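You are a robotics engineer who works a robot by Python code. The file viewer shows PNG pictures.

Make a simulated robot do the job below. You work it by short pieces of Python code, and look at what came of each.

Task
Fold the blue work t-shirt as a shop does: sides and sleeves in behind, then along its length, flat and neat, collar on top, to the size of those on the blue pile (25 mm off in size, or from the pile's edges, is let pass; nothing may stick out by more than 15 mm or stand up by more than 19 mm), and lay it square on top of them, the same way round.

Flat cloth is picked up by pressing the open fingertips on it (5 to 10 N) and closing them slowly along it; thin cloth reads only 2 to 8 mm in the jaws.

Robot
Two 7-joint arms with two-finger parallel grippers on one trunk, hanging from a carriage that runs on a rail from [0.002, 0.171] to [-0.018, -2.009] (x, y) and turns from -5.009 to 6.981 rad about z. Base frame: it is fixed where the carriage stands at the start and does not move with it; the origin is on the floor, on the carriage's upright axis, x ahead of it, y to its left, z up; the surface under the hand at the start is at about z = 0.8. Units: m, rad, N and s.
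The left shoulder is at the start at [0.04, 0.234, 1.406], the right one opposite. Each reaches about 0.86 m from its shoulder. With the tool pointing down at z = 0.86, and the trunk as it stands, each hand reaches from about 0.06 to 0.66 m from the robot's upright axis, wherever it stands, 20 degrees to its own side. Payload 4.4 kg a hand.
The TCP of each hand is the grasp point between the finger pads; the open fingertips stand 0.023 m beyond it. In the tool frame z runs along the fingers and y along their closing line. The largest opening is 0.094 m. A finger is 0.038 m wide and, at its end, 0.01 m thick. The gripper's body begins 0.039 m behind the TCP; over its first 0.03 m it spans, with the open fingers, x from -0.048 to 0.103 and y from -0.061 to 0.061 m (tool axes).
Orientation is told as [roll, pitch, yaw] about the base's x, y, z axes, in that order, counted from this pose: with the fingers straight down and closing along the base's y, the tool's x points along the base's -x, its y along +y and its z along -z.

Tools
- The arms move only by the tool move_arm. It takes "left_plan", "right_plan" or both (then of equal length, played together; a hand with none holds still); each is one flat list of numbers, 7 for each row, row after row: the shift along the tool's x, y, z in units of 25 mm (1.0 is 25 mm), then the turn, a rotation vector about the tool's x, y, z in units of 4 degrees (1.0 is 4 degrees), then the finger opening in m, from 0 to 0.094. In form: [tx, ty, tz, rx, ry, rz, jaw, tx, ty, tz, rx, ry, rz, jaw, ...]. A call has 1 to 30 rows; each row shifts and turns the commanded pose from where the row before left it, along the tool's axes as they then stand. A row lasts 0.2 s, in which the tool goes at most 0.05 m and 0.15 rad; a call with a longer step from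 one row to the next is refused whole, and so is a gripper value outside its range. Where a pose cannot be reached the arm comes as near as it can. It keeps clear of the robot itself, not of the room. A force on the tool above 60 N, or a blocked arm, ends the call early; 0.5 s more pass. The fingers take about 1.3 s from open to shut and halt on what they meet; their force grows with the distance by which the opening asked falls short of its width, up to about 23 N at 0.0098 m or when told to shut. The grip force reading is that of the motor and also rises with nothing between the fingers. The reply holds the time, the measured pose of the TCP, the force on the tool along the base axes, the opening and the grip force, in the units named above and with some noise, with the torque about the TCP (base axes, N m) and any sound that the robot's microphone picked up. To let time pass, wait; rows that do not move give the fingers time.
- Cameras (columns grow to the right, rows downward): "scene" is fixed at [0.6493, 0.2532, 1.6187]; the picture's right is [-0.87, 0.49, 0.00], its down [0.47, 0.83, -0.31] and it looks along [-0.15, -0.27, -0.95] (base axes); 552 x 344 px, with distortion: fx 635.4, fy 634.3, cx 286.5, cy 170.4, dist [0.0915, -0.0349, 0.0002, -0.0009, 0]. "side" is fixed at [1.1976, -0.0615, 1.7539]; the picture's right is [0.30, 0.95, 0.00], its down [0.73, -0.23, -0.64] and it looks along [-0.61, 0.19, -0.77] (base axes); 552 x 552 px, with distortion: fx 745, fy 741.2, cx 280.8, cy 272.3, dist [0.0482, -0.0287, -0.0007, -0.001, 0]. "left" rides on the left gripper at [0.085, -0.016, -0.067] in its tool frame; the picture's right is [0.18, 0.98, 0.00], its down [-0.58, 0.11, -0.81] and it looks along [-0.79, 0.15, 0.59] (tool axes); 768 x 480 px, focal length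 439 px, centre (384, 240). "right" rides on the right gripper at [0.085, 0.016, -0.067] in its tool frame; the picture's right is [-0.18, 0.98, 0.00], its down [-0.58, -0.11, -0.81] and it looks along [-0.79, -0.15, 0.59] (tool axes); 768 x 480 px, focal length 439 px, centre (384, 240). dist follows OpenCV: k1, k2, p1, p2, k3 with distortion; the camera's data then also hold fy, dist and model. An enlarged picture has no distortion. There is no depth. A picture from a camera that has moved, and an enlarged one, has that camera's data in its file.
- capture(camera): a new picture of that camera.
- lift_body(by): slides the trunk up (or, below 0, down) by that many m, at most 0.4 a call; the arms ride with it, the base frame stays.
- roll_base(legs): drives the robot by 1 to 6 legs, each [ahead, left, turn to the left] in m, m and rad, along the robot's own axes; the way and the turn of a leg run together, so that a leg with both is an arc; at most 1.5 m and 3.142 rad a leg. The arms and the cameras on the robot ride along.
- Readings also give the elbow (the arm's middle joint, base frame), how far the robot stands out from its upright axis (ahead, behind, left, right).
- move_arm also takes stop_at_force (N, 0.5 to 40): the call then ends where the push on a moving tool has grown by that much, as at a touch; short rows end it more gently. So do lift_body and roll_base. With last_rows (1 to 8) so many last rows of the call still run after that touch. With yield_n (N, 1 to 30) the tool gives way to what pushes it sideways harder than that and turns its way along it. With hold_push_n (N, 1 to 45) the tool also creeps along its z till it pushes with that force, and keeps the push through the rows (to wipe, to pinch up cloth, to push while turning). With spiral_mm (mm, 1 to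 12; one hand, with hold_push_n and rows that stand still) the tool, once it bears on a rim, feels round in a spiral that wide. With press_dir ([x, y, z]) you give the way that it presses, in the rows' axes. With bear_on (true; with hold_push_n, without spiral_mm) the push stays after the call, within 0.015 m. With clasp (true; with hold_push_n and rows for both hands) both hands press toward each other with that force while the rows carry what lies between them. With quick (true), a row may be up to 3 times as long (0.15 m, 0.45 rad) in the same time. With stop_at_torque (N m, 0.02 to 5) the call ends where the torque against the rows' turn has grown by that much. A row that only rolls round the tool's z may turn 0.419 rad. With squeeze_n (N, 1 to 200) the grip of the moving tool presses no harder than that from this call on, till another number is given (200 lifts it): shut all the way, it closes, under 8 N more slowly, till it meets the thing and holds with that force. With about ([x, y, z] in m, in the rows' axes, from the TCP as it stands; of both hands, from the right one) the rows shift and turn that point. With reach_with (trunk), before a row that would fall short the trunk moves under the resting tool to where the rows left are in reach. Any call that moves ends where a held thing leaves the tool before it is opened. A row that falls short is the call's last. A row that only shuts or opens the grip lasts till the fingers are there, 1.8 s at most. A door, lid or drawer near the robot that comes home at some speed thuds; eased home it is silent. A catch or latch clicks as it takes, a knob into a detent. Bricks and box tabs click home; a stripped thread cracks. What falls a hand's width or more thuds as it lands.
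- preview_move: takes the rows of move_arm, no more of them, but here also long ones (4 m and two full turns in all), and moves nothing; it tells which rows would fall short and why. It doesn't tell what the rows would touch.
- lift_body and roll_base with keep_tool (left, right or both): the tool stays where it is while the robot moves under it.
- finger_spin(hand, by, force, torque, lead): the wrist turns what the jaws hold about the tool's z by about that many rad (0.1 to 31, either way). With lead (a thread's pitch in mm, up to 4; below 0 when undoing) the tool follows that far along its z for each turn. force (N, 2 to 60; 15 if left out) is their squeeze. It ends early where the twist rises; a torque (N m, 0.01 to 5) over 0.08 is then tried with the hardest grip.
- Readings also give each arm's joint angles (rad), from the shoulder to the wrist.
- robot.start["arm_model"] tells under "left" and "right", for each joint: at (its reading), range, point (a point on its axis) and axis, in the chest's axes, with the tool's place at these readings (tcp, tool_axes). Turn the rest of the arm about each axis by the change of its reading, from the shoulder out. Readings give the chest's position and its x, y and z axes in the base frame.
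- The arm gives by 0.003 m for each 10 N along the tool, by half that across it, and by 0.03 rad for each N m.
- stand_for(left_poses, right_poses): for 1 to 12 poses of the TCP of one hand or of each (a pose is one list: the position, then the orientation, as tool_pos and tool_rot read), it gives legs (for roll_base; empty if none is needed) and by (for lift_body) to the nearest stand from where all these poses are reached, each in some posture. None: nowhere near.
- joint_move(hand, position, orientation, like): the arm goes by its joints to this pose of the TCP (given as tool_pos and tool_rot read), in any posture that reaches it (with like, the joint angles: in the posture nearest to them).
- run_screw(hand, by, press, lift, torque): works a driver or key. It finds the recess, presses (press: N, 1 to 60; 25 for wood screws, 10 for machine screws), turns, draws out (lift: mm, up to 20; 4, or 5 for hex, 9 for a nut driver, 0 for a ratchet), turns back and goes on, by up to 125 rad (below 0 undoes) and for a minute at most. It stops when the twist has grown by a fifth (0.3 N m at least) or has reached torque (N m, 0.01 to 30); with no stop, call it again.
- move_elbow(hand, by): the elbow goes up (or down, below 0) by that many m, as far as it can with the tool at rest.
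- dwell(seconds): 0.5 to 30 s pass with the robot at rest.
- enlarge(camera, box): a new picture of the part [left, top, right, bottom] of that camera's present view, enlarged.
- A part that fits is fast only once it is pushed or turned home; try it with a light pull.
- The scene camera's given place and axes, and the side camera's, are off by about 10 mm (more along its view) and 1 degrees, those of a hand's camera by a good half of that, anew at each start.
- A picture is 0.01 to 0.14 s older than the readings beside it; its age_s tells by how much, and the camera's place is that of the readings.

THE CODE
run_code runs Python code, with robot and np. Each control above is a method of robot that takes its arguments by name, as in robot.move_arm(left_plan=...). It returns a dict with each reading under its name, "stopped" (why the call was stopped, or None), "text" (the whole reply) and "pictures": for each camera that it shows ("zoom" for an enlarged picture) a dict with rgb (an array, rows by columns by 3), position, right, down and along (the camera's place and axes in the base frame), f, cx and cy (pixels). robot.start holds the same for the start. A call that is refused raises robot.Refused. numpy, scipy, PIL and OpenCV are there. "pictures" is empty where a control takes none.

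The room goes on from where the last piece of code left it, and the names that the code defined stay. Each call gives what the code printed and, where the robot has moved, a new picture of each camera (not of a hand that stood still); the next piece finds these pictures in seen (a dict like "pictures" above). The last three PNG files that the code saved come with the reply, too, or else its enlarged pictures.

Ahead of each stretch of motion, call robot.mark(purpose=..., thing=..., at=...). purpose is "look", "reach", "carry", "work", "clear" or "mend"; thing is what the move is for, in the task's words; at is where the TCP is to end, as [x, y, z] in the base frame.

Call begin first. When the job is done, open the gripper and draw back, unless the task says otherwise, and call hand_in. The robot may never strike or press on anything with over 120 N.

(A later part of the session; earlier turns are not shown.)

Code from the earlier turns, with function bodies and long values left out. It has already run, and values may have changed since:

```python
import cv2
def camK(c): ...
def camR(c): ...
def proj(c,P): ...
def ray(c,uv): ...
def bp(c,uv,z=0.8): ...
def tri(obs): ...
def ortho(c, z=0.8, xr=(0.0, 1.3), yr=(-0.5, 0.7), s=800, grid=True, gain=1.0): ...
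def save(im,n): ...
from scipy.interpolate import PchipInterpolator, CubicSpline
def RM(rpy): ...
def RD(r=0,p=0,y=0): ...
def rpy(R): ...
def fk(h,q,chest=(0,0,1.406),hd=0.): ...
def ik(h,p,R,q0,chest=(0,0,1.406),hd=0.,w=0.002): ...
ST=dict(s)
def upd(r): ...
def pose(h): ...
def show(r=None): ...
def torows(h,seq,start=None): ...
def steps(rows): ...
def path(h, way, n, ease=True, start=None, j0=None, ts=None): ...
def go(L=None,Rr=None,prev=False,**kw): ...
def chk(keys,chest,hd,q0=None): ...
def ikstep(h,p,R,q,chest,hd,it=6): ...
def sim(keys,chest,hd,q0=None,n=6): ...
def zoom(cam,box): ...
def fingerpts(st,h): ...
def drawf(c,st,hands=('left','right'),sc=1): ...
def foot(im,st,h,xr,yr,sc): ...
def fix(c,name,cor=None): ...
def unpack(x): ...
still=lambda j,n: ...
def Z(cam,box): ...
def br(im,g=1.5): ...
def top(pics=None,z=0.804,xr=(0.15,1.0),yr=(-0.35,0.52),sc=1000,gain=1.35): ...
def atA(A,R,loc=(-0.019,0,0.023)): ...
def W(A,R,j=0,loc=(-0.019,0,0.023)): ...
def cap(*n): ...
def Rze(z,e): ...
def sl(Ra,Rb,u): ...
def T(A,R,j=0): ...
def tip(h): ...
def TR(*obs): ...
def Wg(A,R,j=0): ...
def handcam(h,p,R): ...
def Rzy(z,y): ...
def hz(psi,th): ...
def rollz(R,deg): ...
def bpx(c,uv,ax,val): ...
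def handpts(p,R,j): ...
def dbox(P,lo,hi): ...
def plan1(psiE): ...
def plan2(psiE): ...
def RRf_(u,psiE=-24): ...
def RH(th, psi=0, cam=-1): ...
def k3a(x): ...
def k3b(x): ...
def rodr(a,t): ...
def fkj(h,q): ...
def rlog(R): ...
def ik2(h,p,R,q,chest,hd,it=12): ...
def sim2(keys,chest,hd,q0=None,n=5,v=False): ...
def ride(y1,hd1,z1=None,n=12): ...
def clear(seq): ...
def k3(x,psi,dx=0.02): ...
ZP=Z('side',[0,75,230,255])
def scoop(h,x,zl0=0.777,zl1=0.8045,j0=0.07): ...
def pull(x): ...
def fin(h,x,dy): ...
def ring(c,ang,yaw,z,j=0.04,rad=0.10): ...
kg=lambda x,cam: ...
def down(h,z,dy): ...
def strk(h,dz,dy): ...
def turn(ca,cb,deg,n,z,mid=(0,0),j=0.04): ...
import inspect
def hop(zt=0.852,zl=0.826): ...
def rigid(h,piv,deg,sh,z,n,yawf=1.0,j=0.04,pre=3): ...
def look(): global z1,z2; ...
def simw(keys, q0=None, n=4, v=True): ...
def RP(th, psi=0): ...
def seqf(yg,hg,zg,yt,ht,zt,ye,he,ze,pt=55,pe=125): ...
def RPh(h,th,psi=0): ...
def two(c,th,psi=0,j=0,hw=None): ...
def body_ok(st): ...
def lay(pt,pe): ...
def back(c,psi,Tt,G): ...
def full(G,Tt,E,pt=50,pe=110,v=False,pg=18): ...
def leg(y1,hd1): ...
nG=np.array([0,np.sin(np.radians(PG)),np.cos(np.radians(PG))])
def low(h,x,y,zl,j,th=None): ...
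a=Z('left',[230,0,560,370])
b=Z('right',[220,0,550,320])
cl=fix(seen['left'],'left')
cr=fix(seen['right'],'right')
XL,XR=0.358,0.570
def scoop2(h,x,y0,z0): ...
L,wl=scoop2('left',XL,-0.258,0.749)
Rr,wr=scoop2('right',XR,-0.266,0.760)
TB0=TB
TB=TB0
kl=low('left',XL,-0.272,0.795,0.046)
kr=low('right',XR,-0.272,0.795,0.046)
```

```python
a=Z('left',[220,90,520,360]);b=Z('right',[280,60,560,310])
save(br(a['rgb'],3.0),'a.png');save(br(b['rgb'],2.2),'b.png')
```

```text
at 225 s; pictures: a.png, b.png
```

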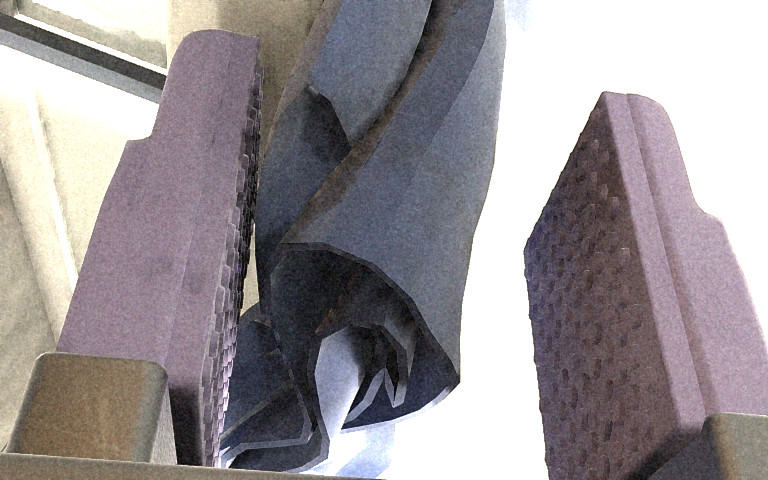

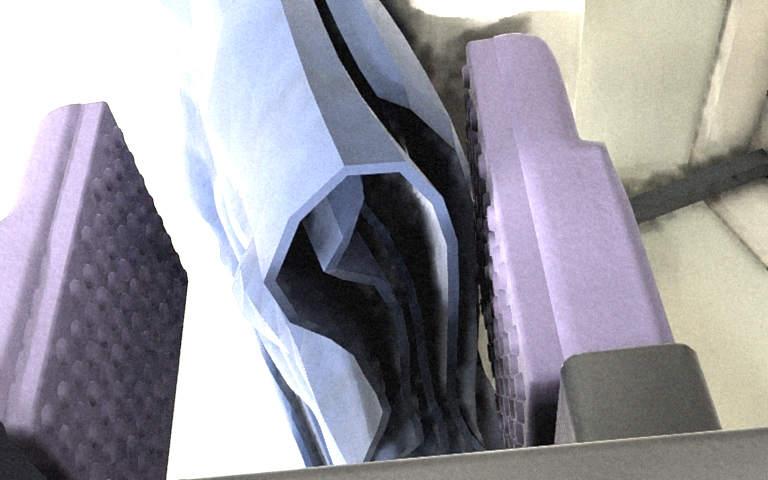

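```python
def closing(h,x):
    q=[]
    for j,w,z in zip([0.034,0.022,0.010,0,0,0,0],[0.043,0.031,0.02,0.012,0.011,0.011,0.011],[0.797,0.8005,0.8035,0.8045,0.8045,0.8045,0.8045]):
        k=low(h,x,-0.2712,z,w);q.append((k[0],k[1],j))
    return q
r=go(closing('left',XL),closing('right',XR))
look()
```

```text
{'left_plan': (np.float64(0.0031), np.float64(0.008), 7), 'right_plan': (np.float64(0.0031), np.float64(0.007), 7)}
t 226.8 stopped None base [-0.0103, -0.7525, 0.786] chest [-0.0068, -0.7548, 1.1723]
  left [0.3582, -0.2901, 0.8177] [72.0, 0.2, -0.2] F [-2.0, 1.5, 1.5] w 0.0075 g 23.2 elb [0.134, -0.33, 1.076] q [1.363, -0.028, -2.243, 1.278, 0.604, -1.787, 0.857]
  right [0.5701, -0.2906, 0.8163] [-72.2, 0.0, 179.8] F [-0.8, -5.4, -1.6] w 0.0073 g 22.6 elb [0.412, -0.727, 0.92] q [0.757, 0.164, -0.592, 0.862, -1.573, 0.503, 0.415]
at 227 s; pictures: scene, right, left, side, c.png
```

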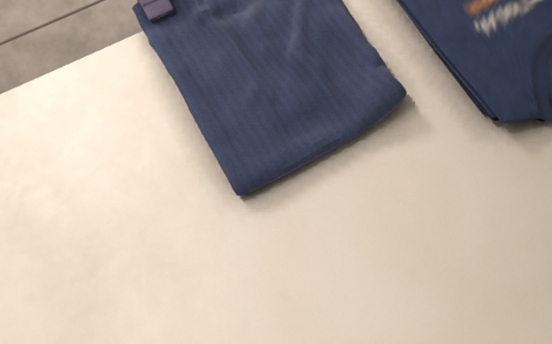

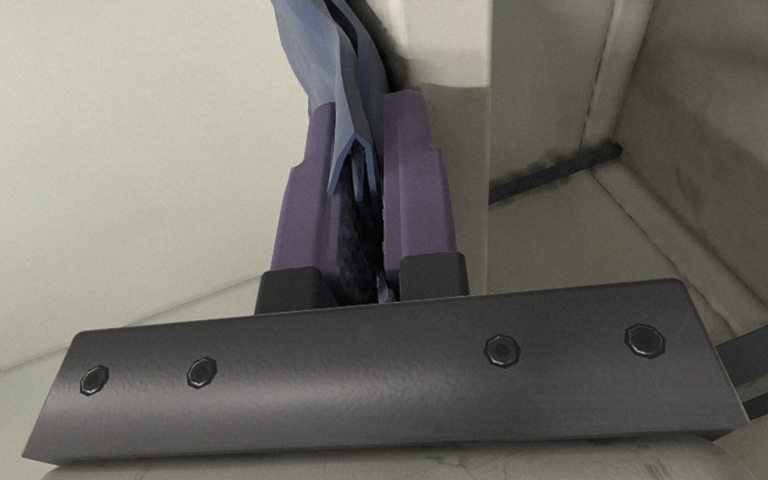

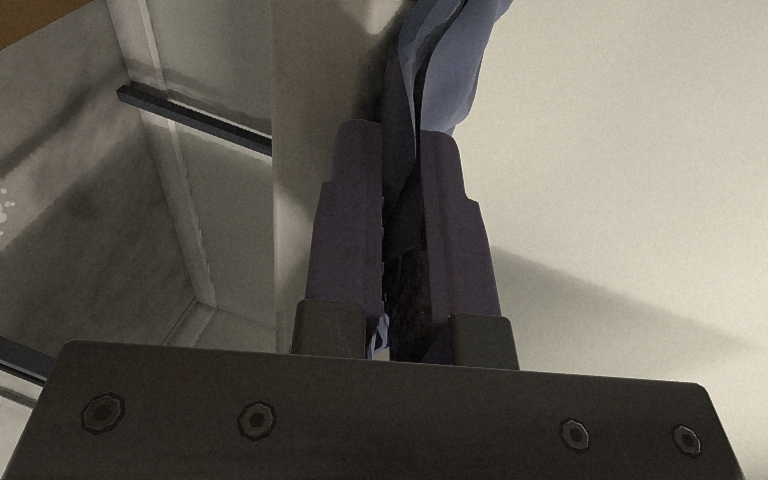

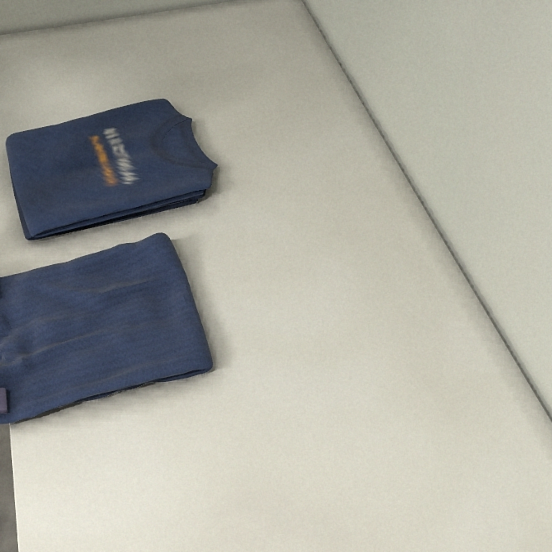

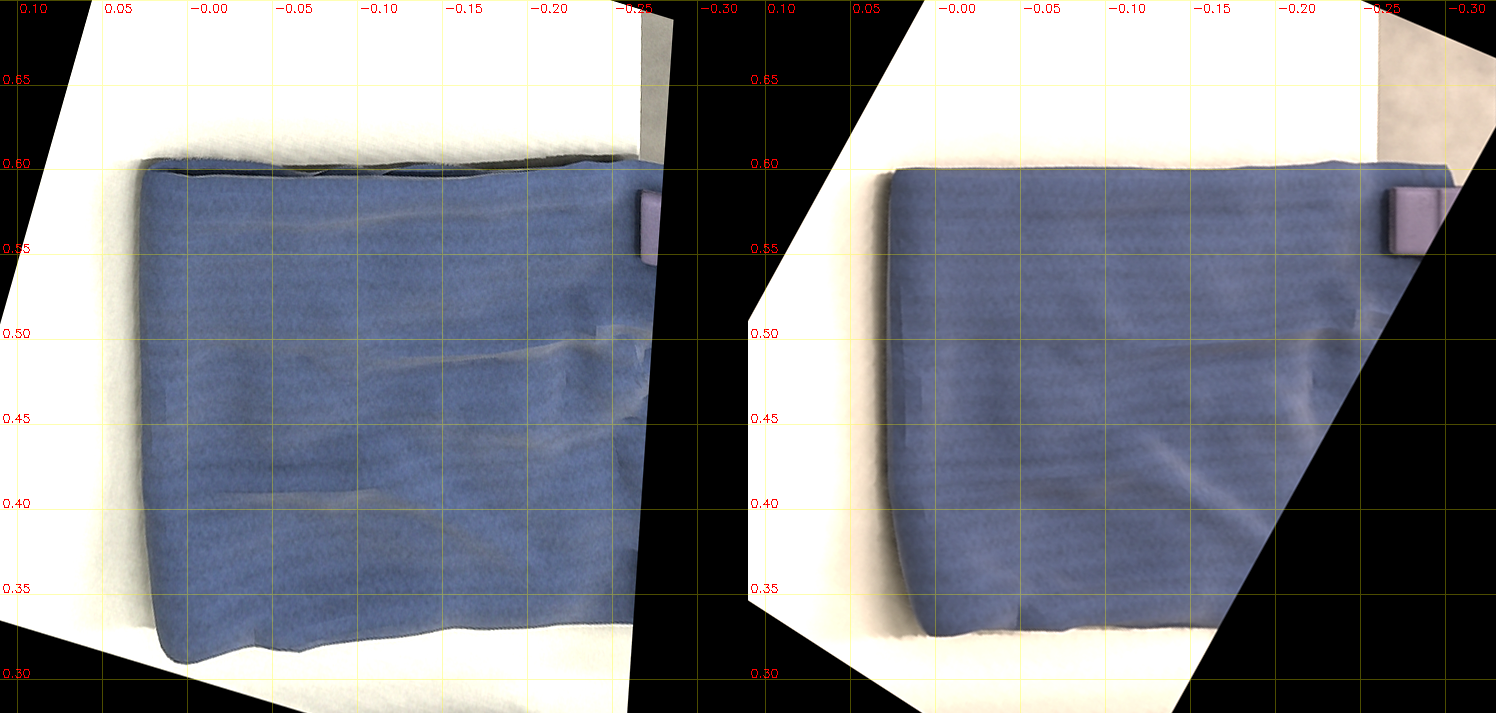

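```python
HW=0.106
G=(ST['chest position'][1],ST['robot x, y, heading'][2],1.172);Tt=(-0.745,1.30,1.172)
def back(c,psi,Tt,G):
    a=G[1]-Tt[1];d=np.array(c[:2])-[-0.007,Tt[0]];d=np.array([[np.cos(a),-np.sin(a)],[np.sin(a),np.cos(a)]])@d
    return (d[0]-0.007,d[1]+G[0],c[2]),psi+np.degrees(a)
c,ps=back((0.131,-0.207,1.165),4.0,Tt,G);print(c,ps)
def path2(keys,n,ease=True,j=0,ts=None,c0=None):
    # keys: (centre, pitch, psi); both hands keep their distance
    tl,tr=tip('left'),tip('right');d=tr-tl;ps0=np.degrees(np.arctan2(d[1],d[0]))
    z=pose('right')[1][:,2];fw=np.array([-np.sin(np.radians(ps0)),np.cos(np.radians(ps0)),0]);th0=np.degrees(np.arctan2(-z[2],z@fw))
    K=np.array([np.r_[(tl+tr)/2,th0,ps0] if c0 is None else c0]+[np.r_[k[0],k[1],k[2]] for k in keys])
    u=np.r_[0,np.cumsum(np.maximum(np.linalg.norm(np.diff(K[:,:3],axis=0),axis=1),np.abs(np.diff(K[:,3:],axis=0)).max(1)/172))] if ts is None else np.r_[0,ts];u=u/u[-1]
    x=np.arange(1,n+1)/n
    if ease: x=0.4*x+0.6*(0.5-0.5*np.cos(np.pi*x))
    P=PchipInterpolator(u,K)(np.clip(x,0,1));o=[two(k[:3],k[3],k[4],j) for k in P]
    return [a for a,b in o],[b for a,b in o]
L,Rr=path2([((0.464,-0.258,0.86),20,0),((0.463,-0.24,1.0),32,0),((0.455,-0.243,1.11),44,-3),((0.42,-0.285,1.158),49,ps*0.6),(c,50,ps)],26)
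print(clear(L),clear(Rr),sep='\n')
o,sc=sim2({'left':L[2::4]+[L[-1]],'right':Rr[2::4]+[Rr[-1]]},ST['chest position'],ST['robot x, y, heading'][2],v=True)
p=go(L,Rr,prev=True)
```

```text
(np.float64(0.3776837043077819), np.float64(-0.35416744061416694), 1.165) -25.450030669724313
table: finger 0.008 body 0.065 | pile 0.066 | wall 0.702 | board 0.029 rows [ 0  0  2 15  0]
table: finger 0.008 body 0.065 | pile 0.258 | wall 0.707 | board 0.217 rows [ 0  0  1 11  0]
  l [ 0.358 -0.284  0.847] [ 0.    0.95 -0.32] err 0.000 max 0.000 margin 0.22 q [ 1.45 -0.   -2.25  1.36  0.67 -1.79  0.87] elb [ 0.13 -0.32  1.11]
  l [ 0.358 -0.272  0.913] [ 0.    0.92 -0.39] err 0.000 max 0.000 margin 0.25 q [ 1.61  0.06 -2.22  1.49  0.8  -1.76  0.83] elb [ 0.12 -0.3   1.17]
  l [ 0.357 -0.26   1.001] [ 0.    0.86 -0.51] err 0.000 max 0.000 margin 0.32 q [ 1.8   0.14 -2.15  1.6   0.98 -1.68  0.72] elb [ 0.1  -0.28  1.24]
  l [ 0.352 -0.256  1.101] [ 0.02  0.75 -0.66] err 0.000 max 0.000 margin 0.39 q [ 1.98  0.24 -2.03  1.63  1.21 -1.62  0.53] elb [ 0.05 -0.27  1.31]
  l [ 0.321 -0.266  1.171] [ 0.15  0.65 -0.75] err 0.000 max 0.000 margin 0.46 q [ 2.11  0.39 -1.94  1.76  1.34 -1.55  0.3 ] elb [-0.01 -0.26  1.35]
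  l [ 0.29  -0.3    1.182] [ 0.24  0.6  -0.76] err 0.000 max 0.000 margin 0.49 q [ 2.16  0.47 -1.89  1.94  1.36 -1.52  0.26] elb [-0.04 -0.25  1.36]
  l [ 0.276 -0.322  1.183] [ 0.28  0.58 -0.77] err 0.000 max 0.000 margin 0.48 q [ 2.18  0.49 -1.87  2.03  1.37 -1.52  0.27] elb [-0.05 -0.25  1.36]
  r [ 0.57  -0.284  0.847] [ 0.    0.95 -0.32] err 0.000 max 0.000 margin 0.59 q [ 0.8   0.19 -0.66  0.93 -1.68  0.51  0.61] elb [ 0.43 -0.73  0.93]
  r [ 0.57  -0.272  0.913] [ 0.    0.92 -0.39] err 0.000 max 0.000 margin 0.64 q [ 0.91  0.24 -0.75  1.05 -1.91  0.6   1.  ] elb [ 0.45 -0.73  0.96]
  r [ 0.569 -0.26   1.001] [ 0.    0.86 -0.51] err 0.000 max 0.000 margin 0.65 q [ 1.08  0.25 -0.8   1.1  -2.05  0.84  1.27] elb [ 0.47 -0.7   1.02]
  r [ 0.564 -0.262  1.101] [ 0.02  0.75 -0.66] err 0.000 max 0.000 margin 0.63 q [ 1.29  0.23 -0.83  1.09 -2.07  1.15  1.44] elb [ 0.49 -0.68  1.09]
  r [ 0.528 -0.313  1.171] [ 0.15  0.65 -0.75] err 0.000 max 0.000 margin 0.55 q [ 1.38  0.3  -0.86  1.37 -2.16  1.46  1.85] elb [ 0.51 -0.7   1.12]
  r [ 0.486 -0.379  1.182] [ 0.24  0.6  -0.76] err 0.000 max 0.000 margin 0.36 q [ 1.36  0.41 -0.87  1.71 -2.19  1.65  2.19] elb [ 0.52 -0.73  1.12]
  r [ 0.467 -0.413  1.183] [ 0.28  0.58 -0.77] err 0.000 max 0.000 margin 0.32 q [ 1.39  0.48 -0.93  1.86 -2.15  1.69  2.35] elb [ 0.54 -0.76  1.13]
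{'left_plan': (np.float64(0.0259), np.float64(0.075), 26), 'right_plan': (np.float64(0.029), np.float64(0.075), 26)}
every row is in reach
at 227 s; pictures: scene, side
```

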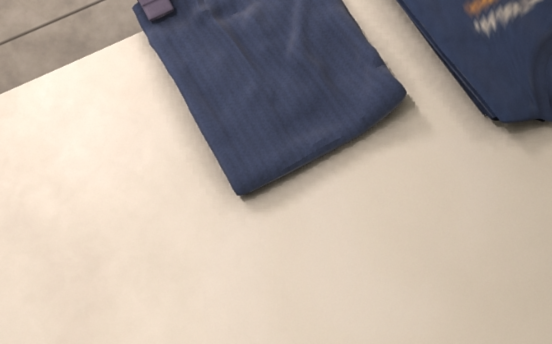

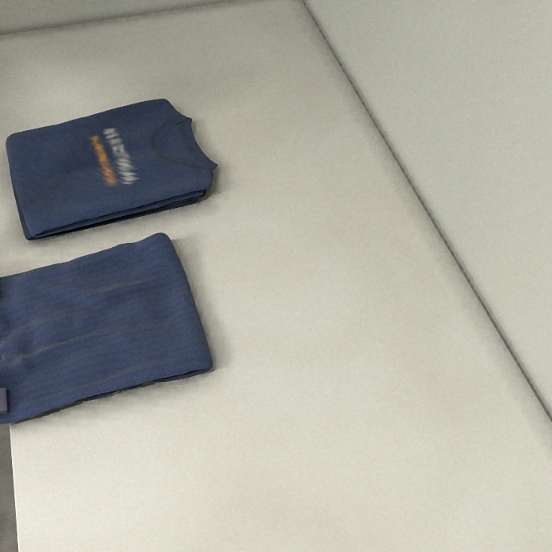

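```python
robot.mark(purpose='carry',thing='blue work t-shirt',at=[0.219,0.085,0.875])
r=go(L,Rr)
```

```text
{'left_plan': (np.float64(0.0259), np.float64(0.075), 26), 'right_plan': (np.float64(0.029), np.float64(0.075), 26)}
t 232.6 stopped None base [-0.0103, -0.7525, 0.786] chest [-0.0069, -0.7551, 1.1726]
  left [0.275, -0.3225, 1.1821] [40.0, 0.1, -25.4] F [0.0, 1.0, 1.3] w 0.0073 g 22.7 elb [-0.038, -0.229, 1.31] q [1.995, 0.515, -1.658, 2.03, 1.279, -1.696, 0.229]
  right [0.4663, -0.4127, 1.1824] [-40.0, 0.4, 154.7] F [-0.3, -5.4, -4.1] w 0.0073 g 23.1 elb [0.529, -0.746, 1.112] q [1.335, 0.445, -0.85, 1.862, -2.199, 1.754, 2.307]
at 233 s; pictures: scene, right, left, side
```

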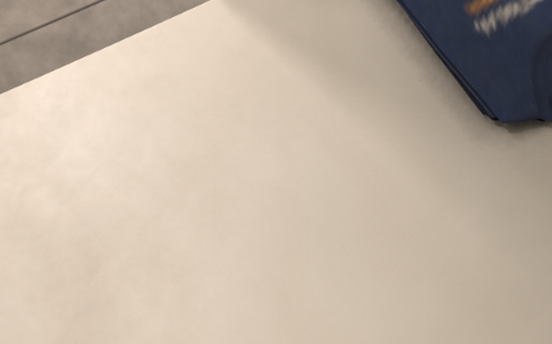

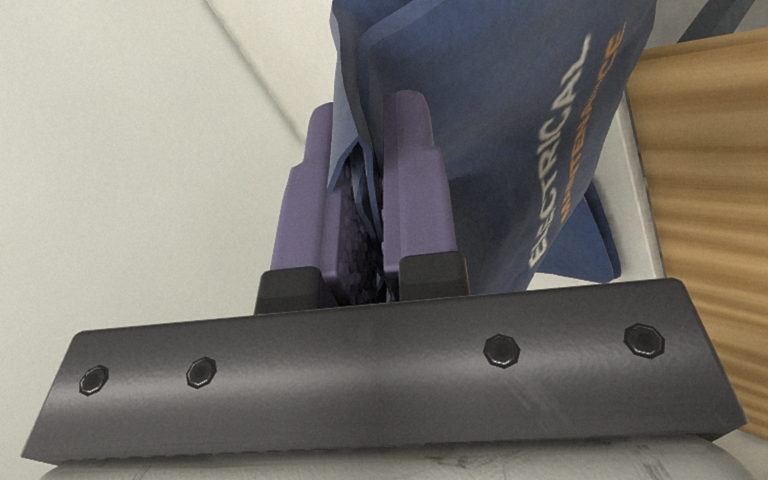

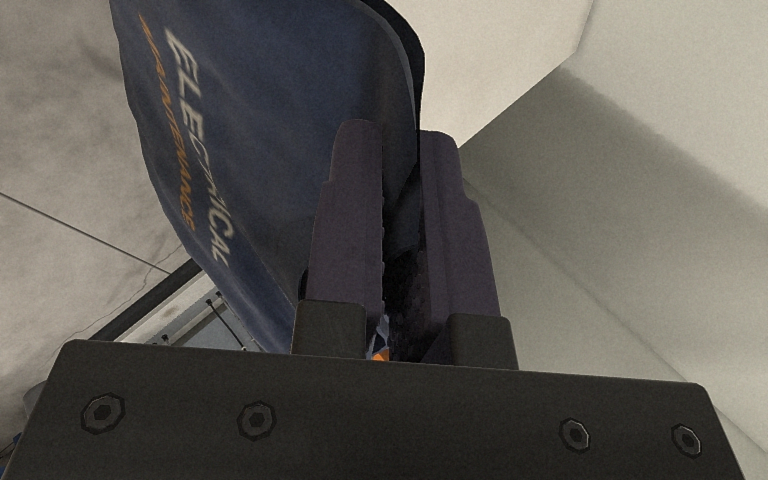

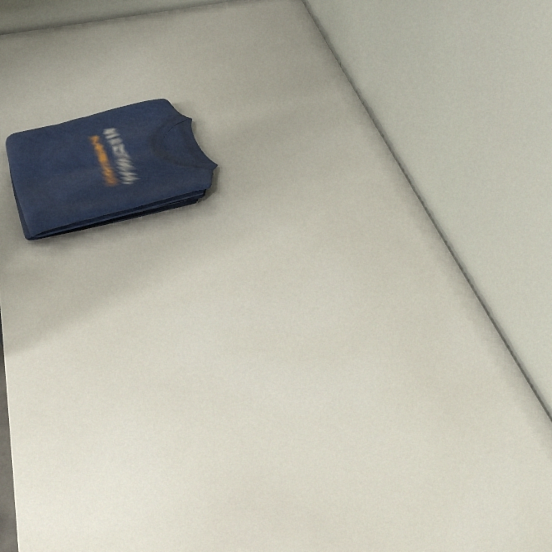

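```python
for h in('left','right'):
    p_,R_,pts=fk(h,ST[h+'_joint angles'],(-0.007,Tt[0],1.1726),Tt[1]);print(h,p_.round(3),pts[3].round(3))
lg=leg(Tt[0],Tt[1]);print(lg)
r=upd(robot.roll_base(legs=[lg]));show(r)
print(tip('left').round(4),tip('right').round(4))
z1=Z('side',[0,0,250,250]);save(br(z1['rgb']),'a.png')
```

```text
left [ 0.028 -0.23   1.182] [-0.29  -0.301  1.311]
right [ 0.24  -0.215  1.182] [ 0.456 -0.476  1.111]
[0.00886956436002938, 0.005062160942008271, 0.514]
t 235.8 stopped None base [-0.0055, -0.7446, 1.291] chest [-0.0068, -0.7448, 1.1726]
  left [0.0333, -0.2299, 1.1819] [39.9, 0.2, 3.1] F [-0.7, 0.0, 0.3] w 0.0073 g 22.7 elb [-0.286, -0.298, 1.31] q [1.995, 0.513, -1.658, 2.028, 1.279, -1.696, 0.223]
  right [0.2443, -0.2174, 1.1823] [-40.0, 0.3, -176.8] F [1.1, -3.5, -3.2] w 0.0073 g 22.4 elb [0.459, -0.479, 1.112] q [1.335, 0.445, -0.85, 1.862, -2.199, 1.754, 2.309]
[ 0.0325 -0.2152  1.1642] [ 0.2436 -0.2026  1.1647]
at 236 s; pictures: scene, right, left, side, a.png
```

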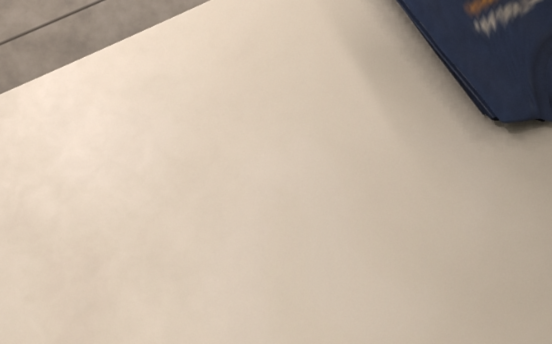

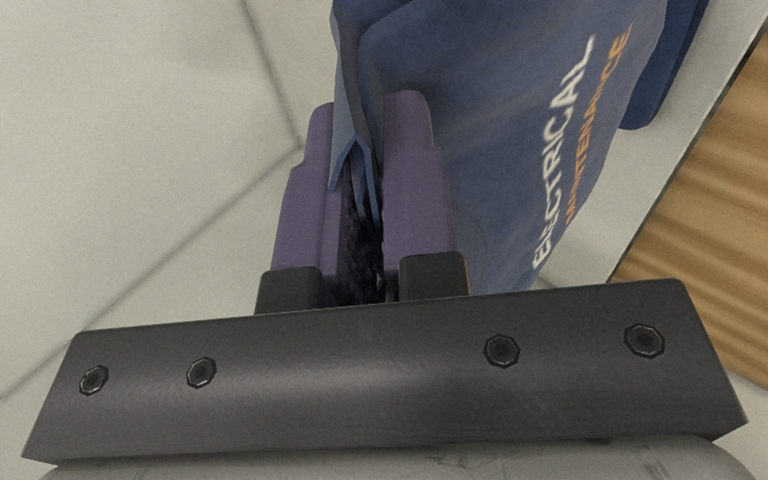

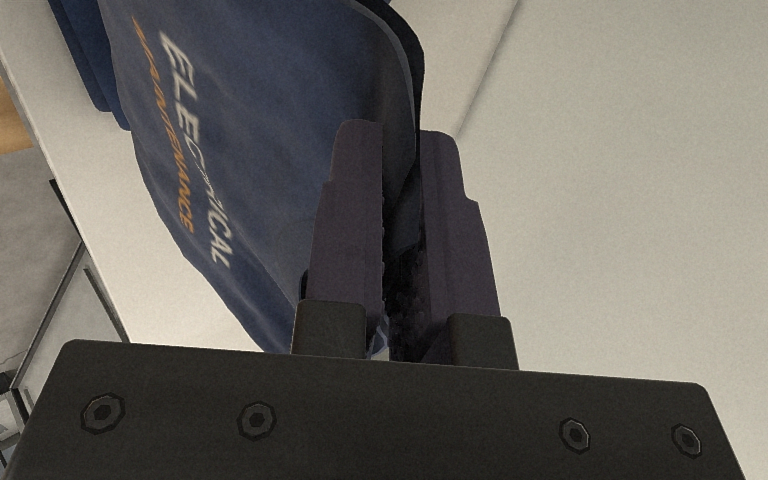

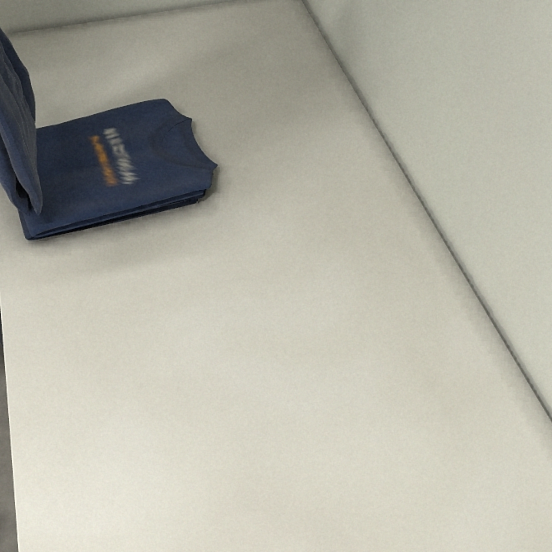

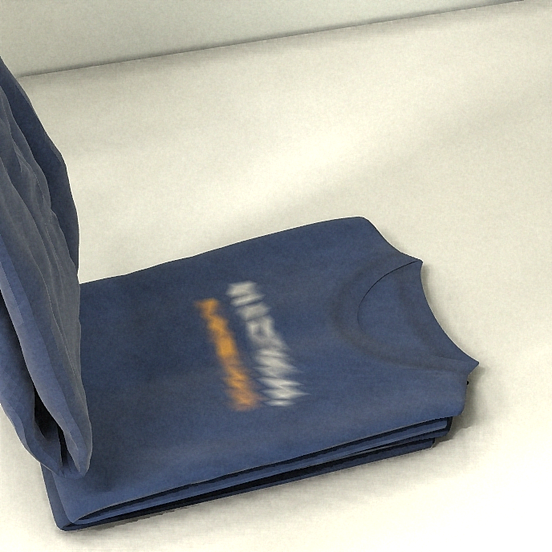

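```python
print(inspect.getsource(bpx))
z3=Z('side',[0,140,100,250]);save(br(z3['rgb'],1.8),'a.png')
for uv in [(68,478),(88,470),(92,440),(40,462),(20,430)]: print(uv,bpx(z1,uv,0.273).round(4))
print('pile',[bp(z1,uv,0.837).round(3).tolist() for uv in [(75,512),(460,418),(362,217),(478,366),(422,263),(250,465),(250,238)]])
print([bp(z1,uv,0.828).round(3).tolist() for uv in [(50,490),(44,470),(58,520)]])
```

```text
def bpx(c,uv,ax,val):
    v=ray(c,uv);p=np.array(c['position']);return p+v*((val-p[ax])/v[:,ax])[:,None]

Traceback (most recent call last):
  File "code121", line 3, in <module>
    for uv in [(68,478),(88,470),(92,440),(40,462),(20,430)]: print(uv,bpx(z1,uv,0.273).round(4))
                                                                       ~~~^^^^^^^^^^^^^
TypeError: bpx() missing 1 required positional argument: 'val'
at 236 s; pictures: a.png
```

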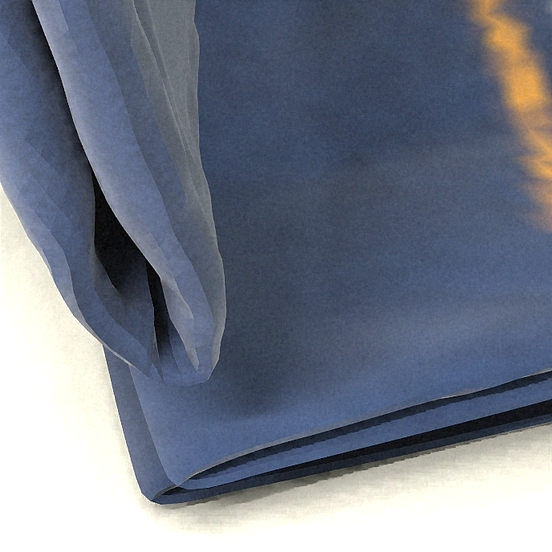

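```python
for uv in [(68,478),(88,470),(92,440),(40,462),(20,430),(0,375),(10,320)]: print(uv,bpx(z1,uv,0,0.273).round(4))
print('pile',[bp(z1,uv,0.837).round(3).tolist() for uv in [(75,512),(460,418),(362,217),(478,366),(422,263),(250,465),(250,238)]])
print([bp(z1,uv,0.828).round(3).tolist() for uv in [(50,490),(44,470),(58,520)]])
save(np.hstack([ortho(ZP,z,(-0.08,0.33),(-0.27,0.18),1500,gain=1.4) for z in (0.837,)]),'b.png')
```

```text
(68, 478) [[ 0.273  -0.1919  0.876 ]]
(88, 470) [[ 0.273  -0.1765  0.8799]]
(92, 440) [[ 0.273  -0.167   0.9081]]
(40, 462) [[ 0.273  -0.2066  0.8971]]
(20, 430) [[ 0.273  -0.2118  0.9309]]
(0, 375) [[ 0.273  -0.2113  0.9831]]
(10, 320) [[ 0.273  -0.1928  1.0273]]
pile [[[0.27, -0.196, 0.837]], [[0.255, 0.106, 0.837]], [[-0.021, 0.084, 0.837]], [[0.2, 0.135, 0.837]], [[0.058, 0.12, 0.837]], [[0.259, -0.062, 0.837]], [[-0.02, -0.017, 0.837]]]
[[[0.232, -0.213, 0.828]], [[0.208, -0.216, 0.828]], [[0.265, -0.21, 0.828]]]
at 236 s; pictures: b.png
```

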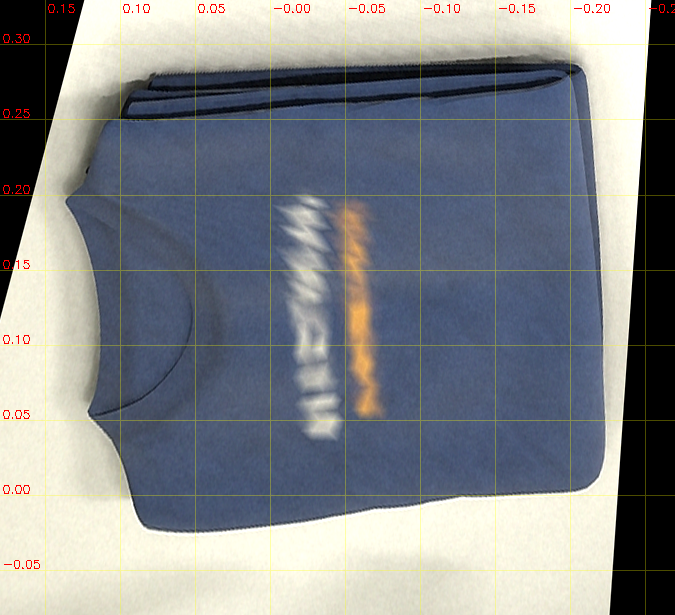

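```python
xl_=lambda y:0.129-0.061*(y+0.213)
def key(yh,z,th,psi=3.8):
    off=0.012*(90-th)/40;y=yh-off
    return ((xl_(yh),y,z),th,psi)
K1=[key(-0.2185,1.146,50),key(-0.217,1.127,52),key(-0.196,1.115,56),key(-0.168,1.097,60),key(-0.11,1.045,70),key(-0.058,0.998,80)]
L,Rr=path2(K1,24,ts=[4,7,9.5,12,17,22])
o,sc=sim2({'left':L[2::4]+[L[-1]],'right':Rr[2::4]+[Rr[-1]]},ST['chest position'],ST['robot x, y, heading'][2],v=True)
p=go(L,Rr,prev=True)
for a,b in zip(L,Rr): print(((a[0]+b[0])/2+0.023*a[1][:,2]).round(3),end=' ')
```

```text
l [ 0.028 -0.243  1.176] [-0.04  0.64 -0.77] err 0.000 max 0.000 margin 0.35 q [ 2.05  0.52 -1.73  2.08  1.31 -1.65  0.29] elb [-0.29 -0.31  1.33]
  l [ 0.025 -0.252  1.157] [-0.04  0.64 -0.77] err 0.000 max 0.000 margin 0.39 q [ 2.07  0.51 -1.79  2.13  1.31 -1.62  0.35] elb [-0.29 -0.31  1.33]
  l [ 0.023 -0.223  1.133] [-0.04  0.55 -0.83] err 0.000 max 0.000 margin 0.47 q [ 2.01  0.54 -1.81  2.03  1.34 -1.54  0.25] elb [-0.3  -0.3   1.31]
  l [ 0.019 -0.161  1.091] [-0.03  0.42 -0.91] err 0.000 max 0.000 margin 0.57 q [ 1.91  0.55 -1.83  1.81  1.39 -1.44  0.04] elb [-0.3  -0.29  1.28]
  l [ 0.016 -0.109  1.05 ] [-0.02  0.28 -0.96] err 0.000 max 0.000 margin 0.63 q [ 1.8   0.52 -1.83  1.55  1.49 -1.38 -0.18] elb [-0.28 -0.28  1.24]
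  l [ 0.014 -0.077  1.024] [-0.01  0.19 -0.98] err 0.000 max 0.000 margin 0.64 q [ 1.73  0.47 -1.82  1.36  1.57 -1.37 -0.34] elb [-0.26 -0.27  1.22]
  l [ 0.014 -0.072  1.021] [-0.01  0.17 -0.98] err 0.000 max 0.000 margin 0.63 q [ 1.72  0.46 -1.81  1.32  1.58 -1.37 -0.36] elb [-0.26 -0.27  1.22]
  r [ 0.24  -0.23   1.176] [-0.04  0.64 -0.77] err 0.000 max 0.000 margin 0.32 q [ 1.38  0.5  -0.94  1.91 -2.14  1.69  2.39] elb [ 0.48 -0.49  1.13]
  r [ 0.236 -0.238  1.157] [-0.04  0.64 -0.77] err 0.000 max 0.000 margin 0.36 q [ 1.39  0.54 -1.01  1.96 -2.13  1.65  2.44] elb [ 0.48 -0.5   1.13]
  r [ 0.234 -0.209  1.133] [-0.04  0.55 -0.83] err 0.000 max 0.000 margin 0.39 q [ 1.41  0.5  -1.08  1.81 -2.08  1.62  2.38] elb [ 0.47 -0.49  1.13]
  r [ 0.231 -0.147  1.091] [-0.03  0.42 -0.91] err 0.000 max 0.000 margin 0.43 q [ 1.42  0.36 -1.15  1.48 -2.03  1.58  2.23] elb [ 0.43 -0.46  1.13]
  r [ 0.228 -0.095  1.05 ] [-0.02  0.28 -0.96] err 0.000 max 0.000 margin 0.45 q [ 1.44  0.19 -1.2   1.09 -1.98  1.56  2.05] elb [ 0.37 -0.43  1.14]
  r [ 0.226 -0.063  1.024] [-0.01  0.19 -0.98] err 0.000 max 0.000 margin 0.43 q [ 1.47  0.03 -1.22  0.71 -1.96  1.54  1.86] elb [ 0.32 -0.41  1.15]
  r [ 0.226 -0.058  1.021] [-0.01  0.17 -0.98] err 0.000 max 0.000 margin 0.39 q [ 1.48 -0.01 -1.23  0.63 -1.95  1.53  1.82] elb [ 0.3  -0.4   1.15]
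{'left_plan': (np.float64(0.0199), np.float64(0.042), 24), 'right_plan': (np.float64(0.0199), np.float64(0.042), 24)}
every row is in reach
[ 0.137 -0.213  1.163] [ 0.135 -0.217  1.161] [ 0.133 -0.222  1.158] [ 0.131 -0.226  1.154] [ 0.13  -0.229  1.15 ] [ 0.129 -0.23   1.145] [ 0.129 -0.23   1.139] [ 0.129 -0.229  1.132] [ 0.129 -0.227  1.125] [ 0.129 -0.217  1.12 ] [ 0.128 -0.203  1.113] [ 0.127 -0.189  1.105] [ 0.126 -0.174  1.095] [ 0.125 -0.159  1.083] [ 0.124 -0.145  1.071] [ 0.124 -0.131  1.058] [ 0.123 -0.118  1.046] [ 0.122 -0.106  1.037] [ 0.122 -0.096  1.027] [ 0.121 -0.086  1.019] [ 0.121 -0.078  1.013] [ 0.12  -0.071  1.007] [ 0.12  -0.065  1.002] [ 0.12  -0.061  0.998]
at 236 s; pictures: scene, side
```

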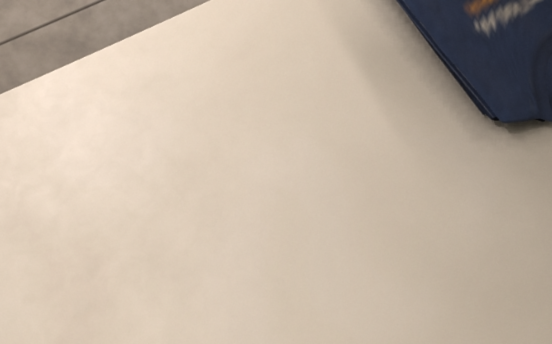

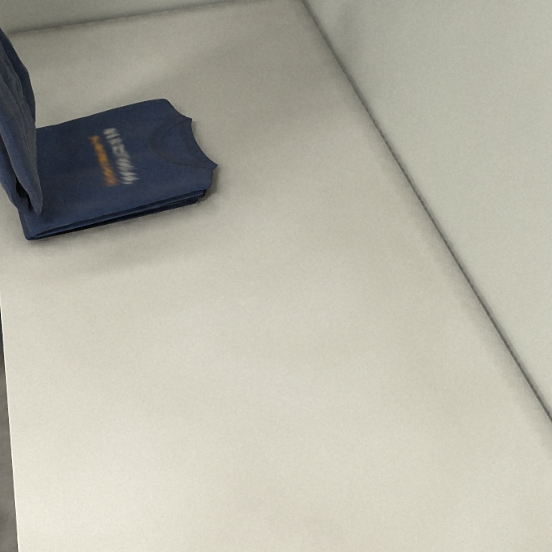

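```python
robot.mark(purpose='carry',thing='blue work t-shirt',at=[0.219,0.085,0.875])
r=go(L,Rr)
z1=Z('side',[0,0,250,250]);save(br(z1['rgb']),'a.png')
```

```text
{'left_plan': (np.float64(0.0199), np.float64(0.042), 24), 'right_plan': (np.float64(0.0199), np.float64(0.042), 24)}
t 241.8 stopped None base [-0.0054, -0.7445, 1.291] chest [-0.0068, -0.7446, 1.1735]
  left [0.0131, -0.071, 1.0212] [10.1, 0.0, 4.0] F [0.7, -0.6, 0.4] w 0.0073 g 23.1 elb [-0.264, -0.269, 1.195] q [1.641, 0.478, -1.67, 1.325, 1.484, -1.456, -0.367]
  right [0.2252, -0.0574, 1.0204] [-10.1, 0.1, -176.0] F [1.8, -1.8, -1.9] w 0.0073 g 22.9 elb [0.295, -0.402, 1.136] q [1.428, -0.033, -1.037, 0.63, -2.138, 1.585, 1.791]
at 242 s; pictures: scene, right, left, side, a.png
```

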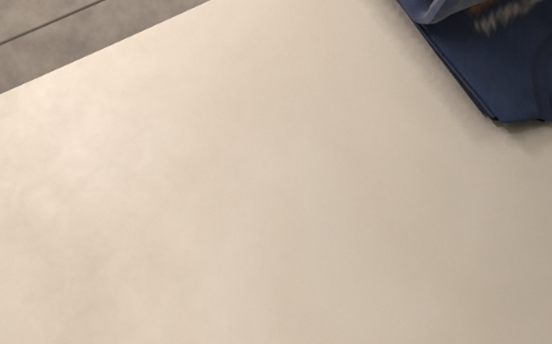

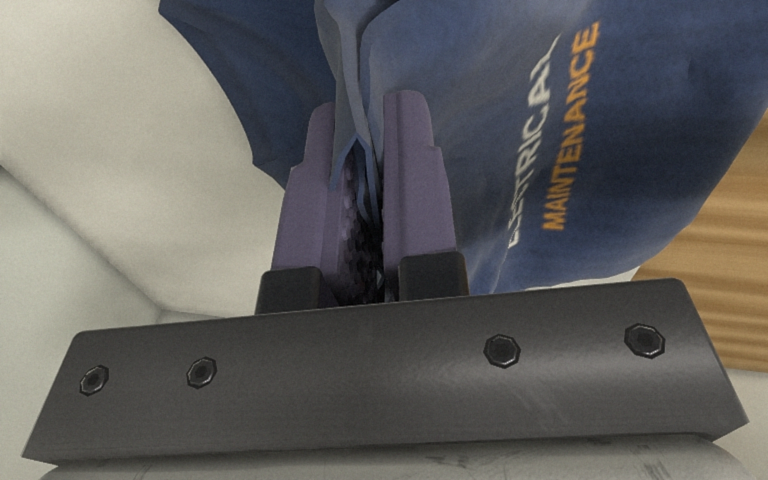

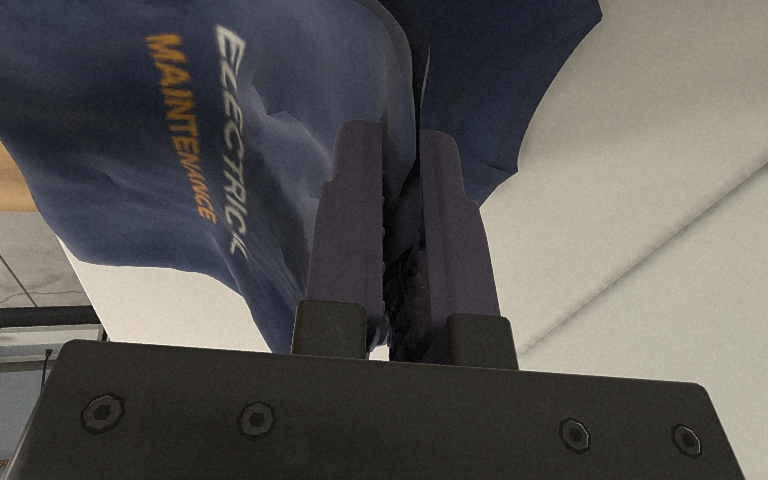

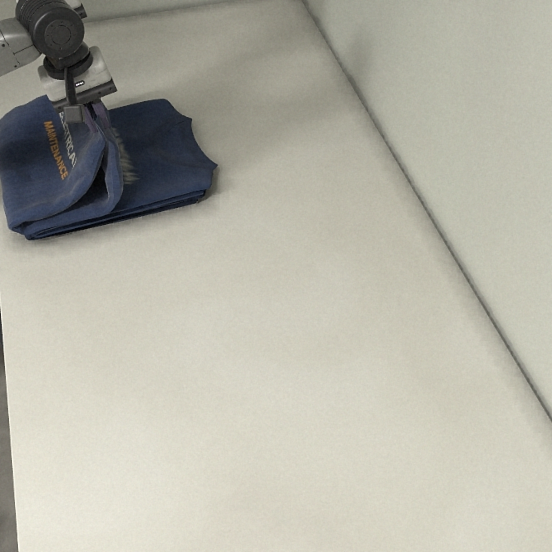

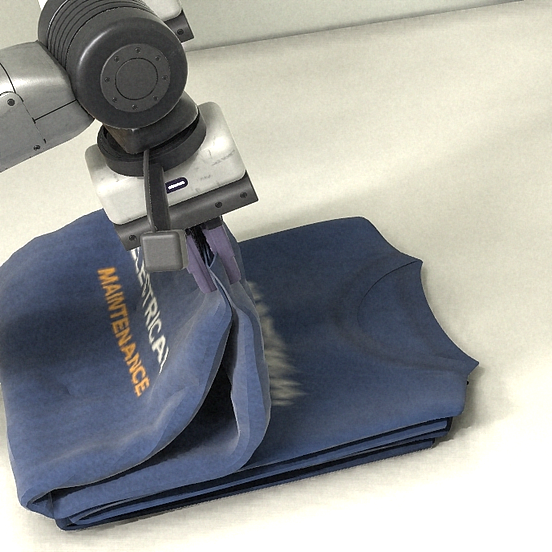

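```python
z3=Z('side',[0,140,130,250]);save(br(z3['rgb'],1.7),'a.png')
for uv in [(20,498),(30,508),(45,490),(50,518),(150,455),(240,470),(270,420),(200,410)]: print(uv,bpx(z1,uv,0,0.268).round(4))
cl=fix(seen['left'],'left');cr=fix(seen['right'],'right')
save(np.hstack([ortho(c_,0.85,(-0.08,0.33),(-0.29,0.16),1300,gain=g) for c_,g in ((cl,2.0),(cr,1.5),(z1,1.5))]),'b.png')
```

```text
(20, 498) [[ 0.268  -0.2299  0.8612]]
(30, 508) [[ 0.268  -0.2258  0.8491]]
(45, 490) [[ 0.268  -0.2111  0.8641]]
(50, 518) [[ 0.268  -0.2148  0.8346]]
(150, 455) [[ 0.268  -0.1313  0.8774]]
(240, 470) [[ 0.268  -0.0701  0.8432]]
(270, 420) [[ 0.268  -0.0401  0.8879]]
(200, 410) [[ 0.268  -0.0879  0.9115]]
at 242 s; pictures: a.png, b.png
```

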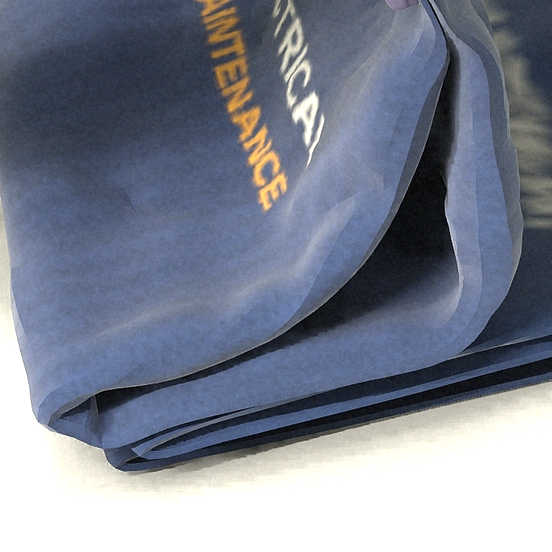

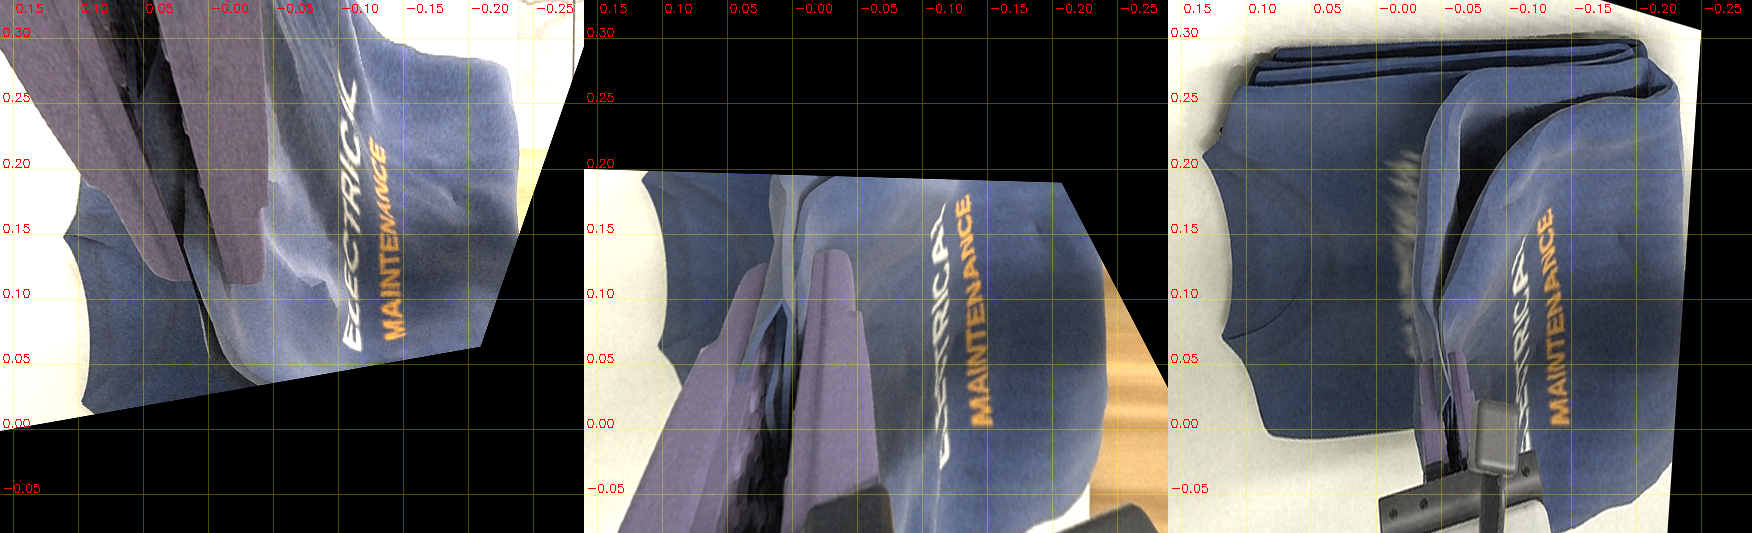

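```python
z4=Z('side',[0,110,140,250]);im=br(z4['rgb'],1.7).copy()
for xx,col in((0.2565,(255,0,0)),):
    t=tip('right');uv=proj(z4,np.array([[xx,t[1]+0.002,t[2]]]))[0];cv2.circle(im,tuple(int(v) for v in uv),3,col,-1);print(uv)
im=cv2.resize(im,None,fx=1.8,fy=1.8,interpolation=cv2.INTER_CUBIC);save(im,'a.png')
```

```text
[404.32441805 101.97888627]
at 242 s; pictures: a.png
```

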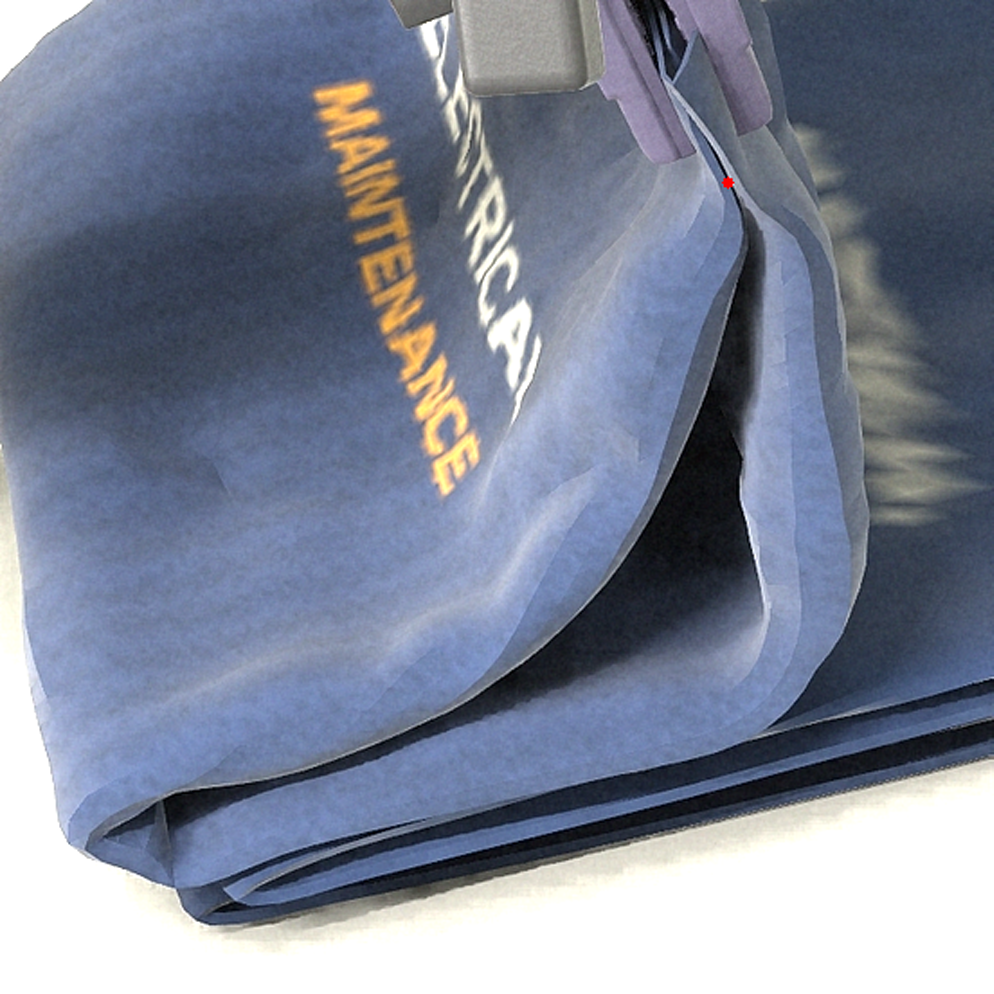

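```python
bel=np.array([(728,183),(790,250),(812,360),(828,480),(822,600),(780,690),(700,735),(560,770),(400,810),(200,865),(130,862),(80,835)])/1.8
che=np.array([(728,183),(730,260),(690,380),(640,510),(560,610),(450,695),(300,755),(150,790),(80,835)])/1.8
for nm,P in(('belly',bel),('chest',che)):
    X=bpx(z4,P,0,0.26);
    for it in range(2): X=np.array([bpx(z4,p_,0,0.2565+0.06*(-0.053-x[1]))[0] for p_,x in zip(P,X)])
    s=np.r_[0,np.cumsum(np.linalg.norm(np.diff(X,axis=0),axis=1))]
    print(nm);[print('  ',x.round(3),round(si,3),'y+s',round(x[1]+si,3)) for x,si in zip(X,s)]
```

```text
belly
   [ 0.256 -0.051  0.998] 0.0 y+s -0.051
   [ 0.256 -0.041  0.976] 0.024 y+s -0.017
   [ 0.256 -0.042  0.943] 0.057 y+s 0.015
   [ 0.256 -0.044  0.907] 0.093 y+s 0.049
   [ 0.256 -0.051  0.871] 0.13 y+s 0.079
   [ 0.257 -0.066  0.845] 0.159 y+s 0.094
   [ 0.259 -0.086  0.837] 0.181 y+s 0.095
   [ 0.261 -0.12   0.837] 0.215 y+s 0.095
   [ 0.263 -0.158  0.838] 0.253 y+s 0.095
   [ 0.266 -0.205  0.836] 0.301 y+s 0.095
   [ 0.267 -0.22   0.843] 0.317 y+s 0.097
   [ 0.267 -0.228  0.855] 0.331 y+s 0.103
chest
   [ 0.256 -0.051  0.998] 0.0 y+s -0.051
   [ 0.257 -0.055  0.977] 0.021 y+s -0.033
   [ 0.257 -0.069  0.946] 0.055 y+s -0.014
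   [ 0.259 -0.087  0.912] 0.094 y+s 0.007
   [ 0.26  -0.11   0.887] 0.128 y+s 0.017
   [ 0.262 -0.139  0.87 ] 0.162 y+s 0.022
   [ 0.264 -0.176  0.863] 0.199 y+s 0.023
   [ 0.266 -0.21   0.863] 0.233 y+s 0.023
   [ 0.267 -0.228  0.855] 0.253 y+s 0.025
at 242 s; pictures: none, as the robot has not moved
```

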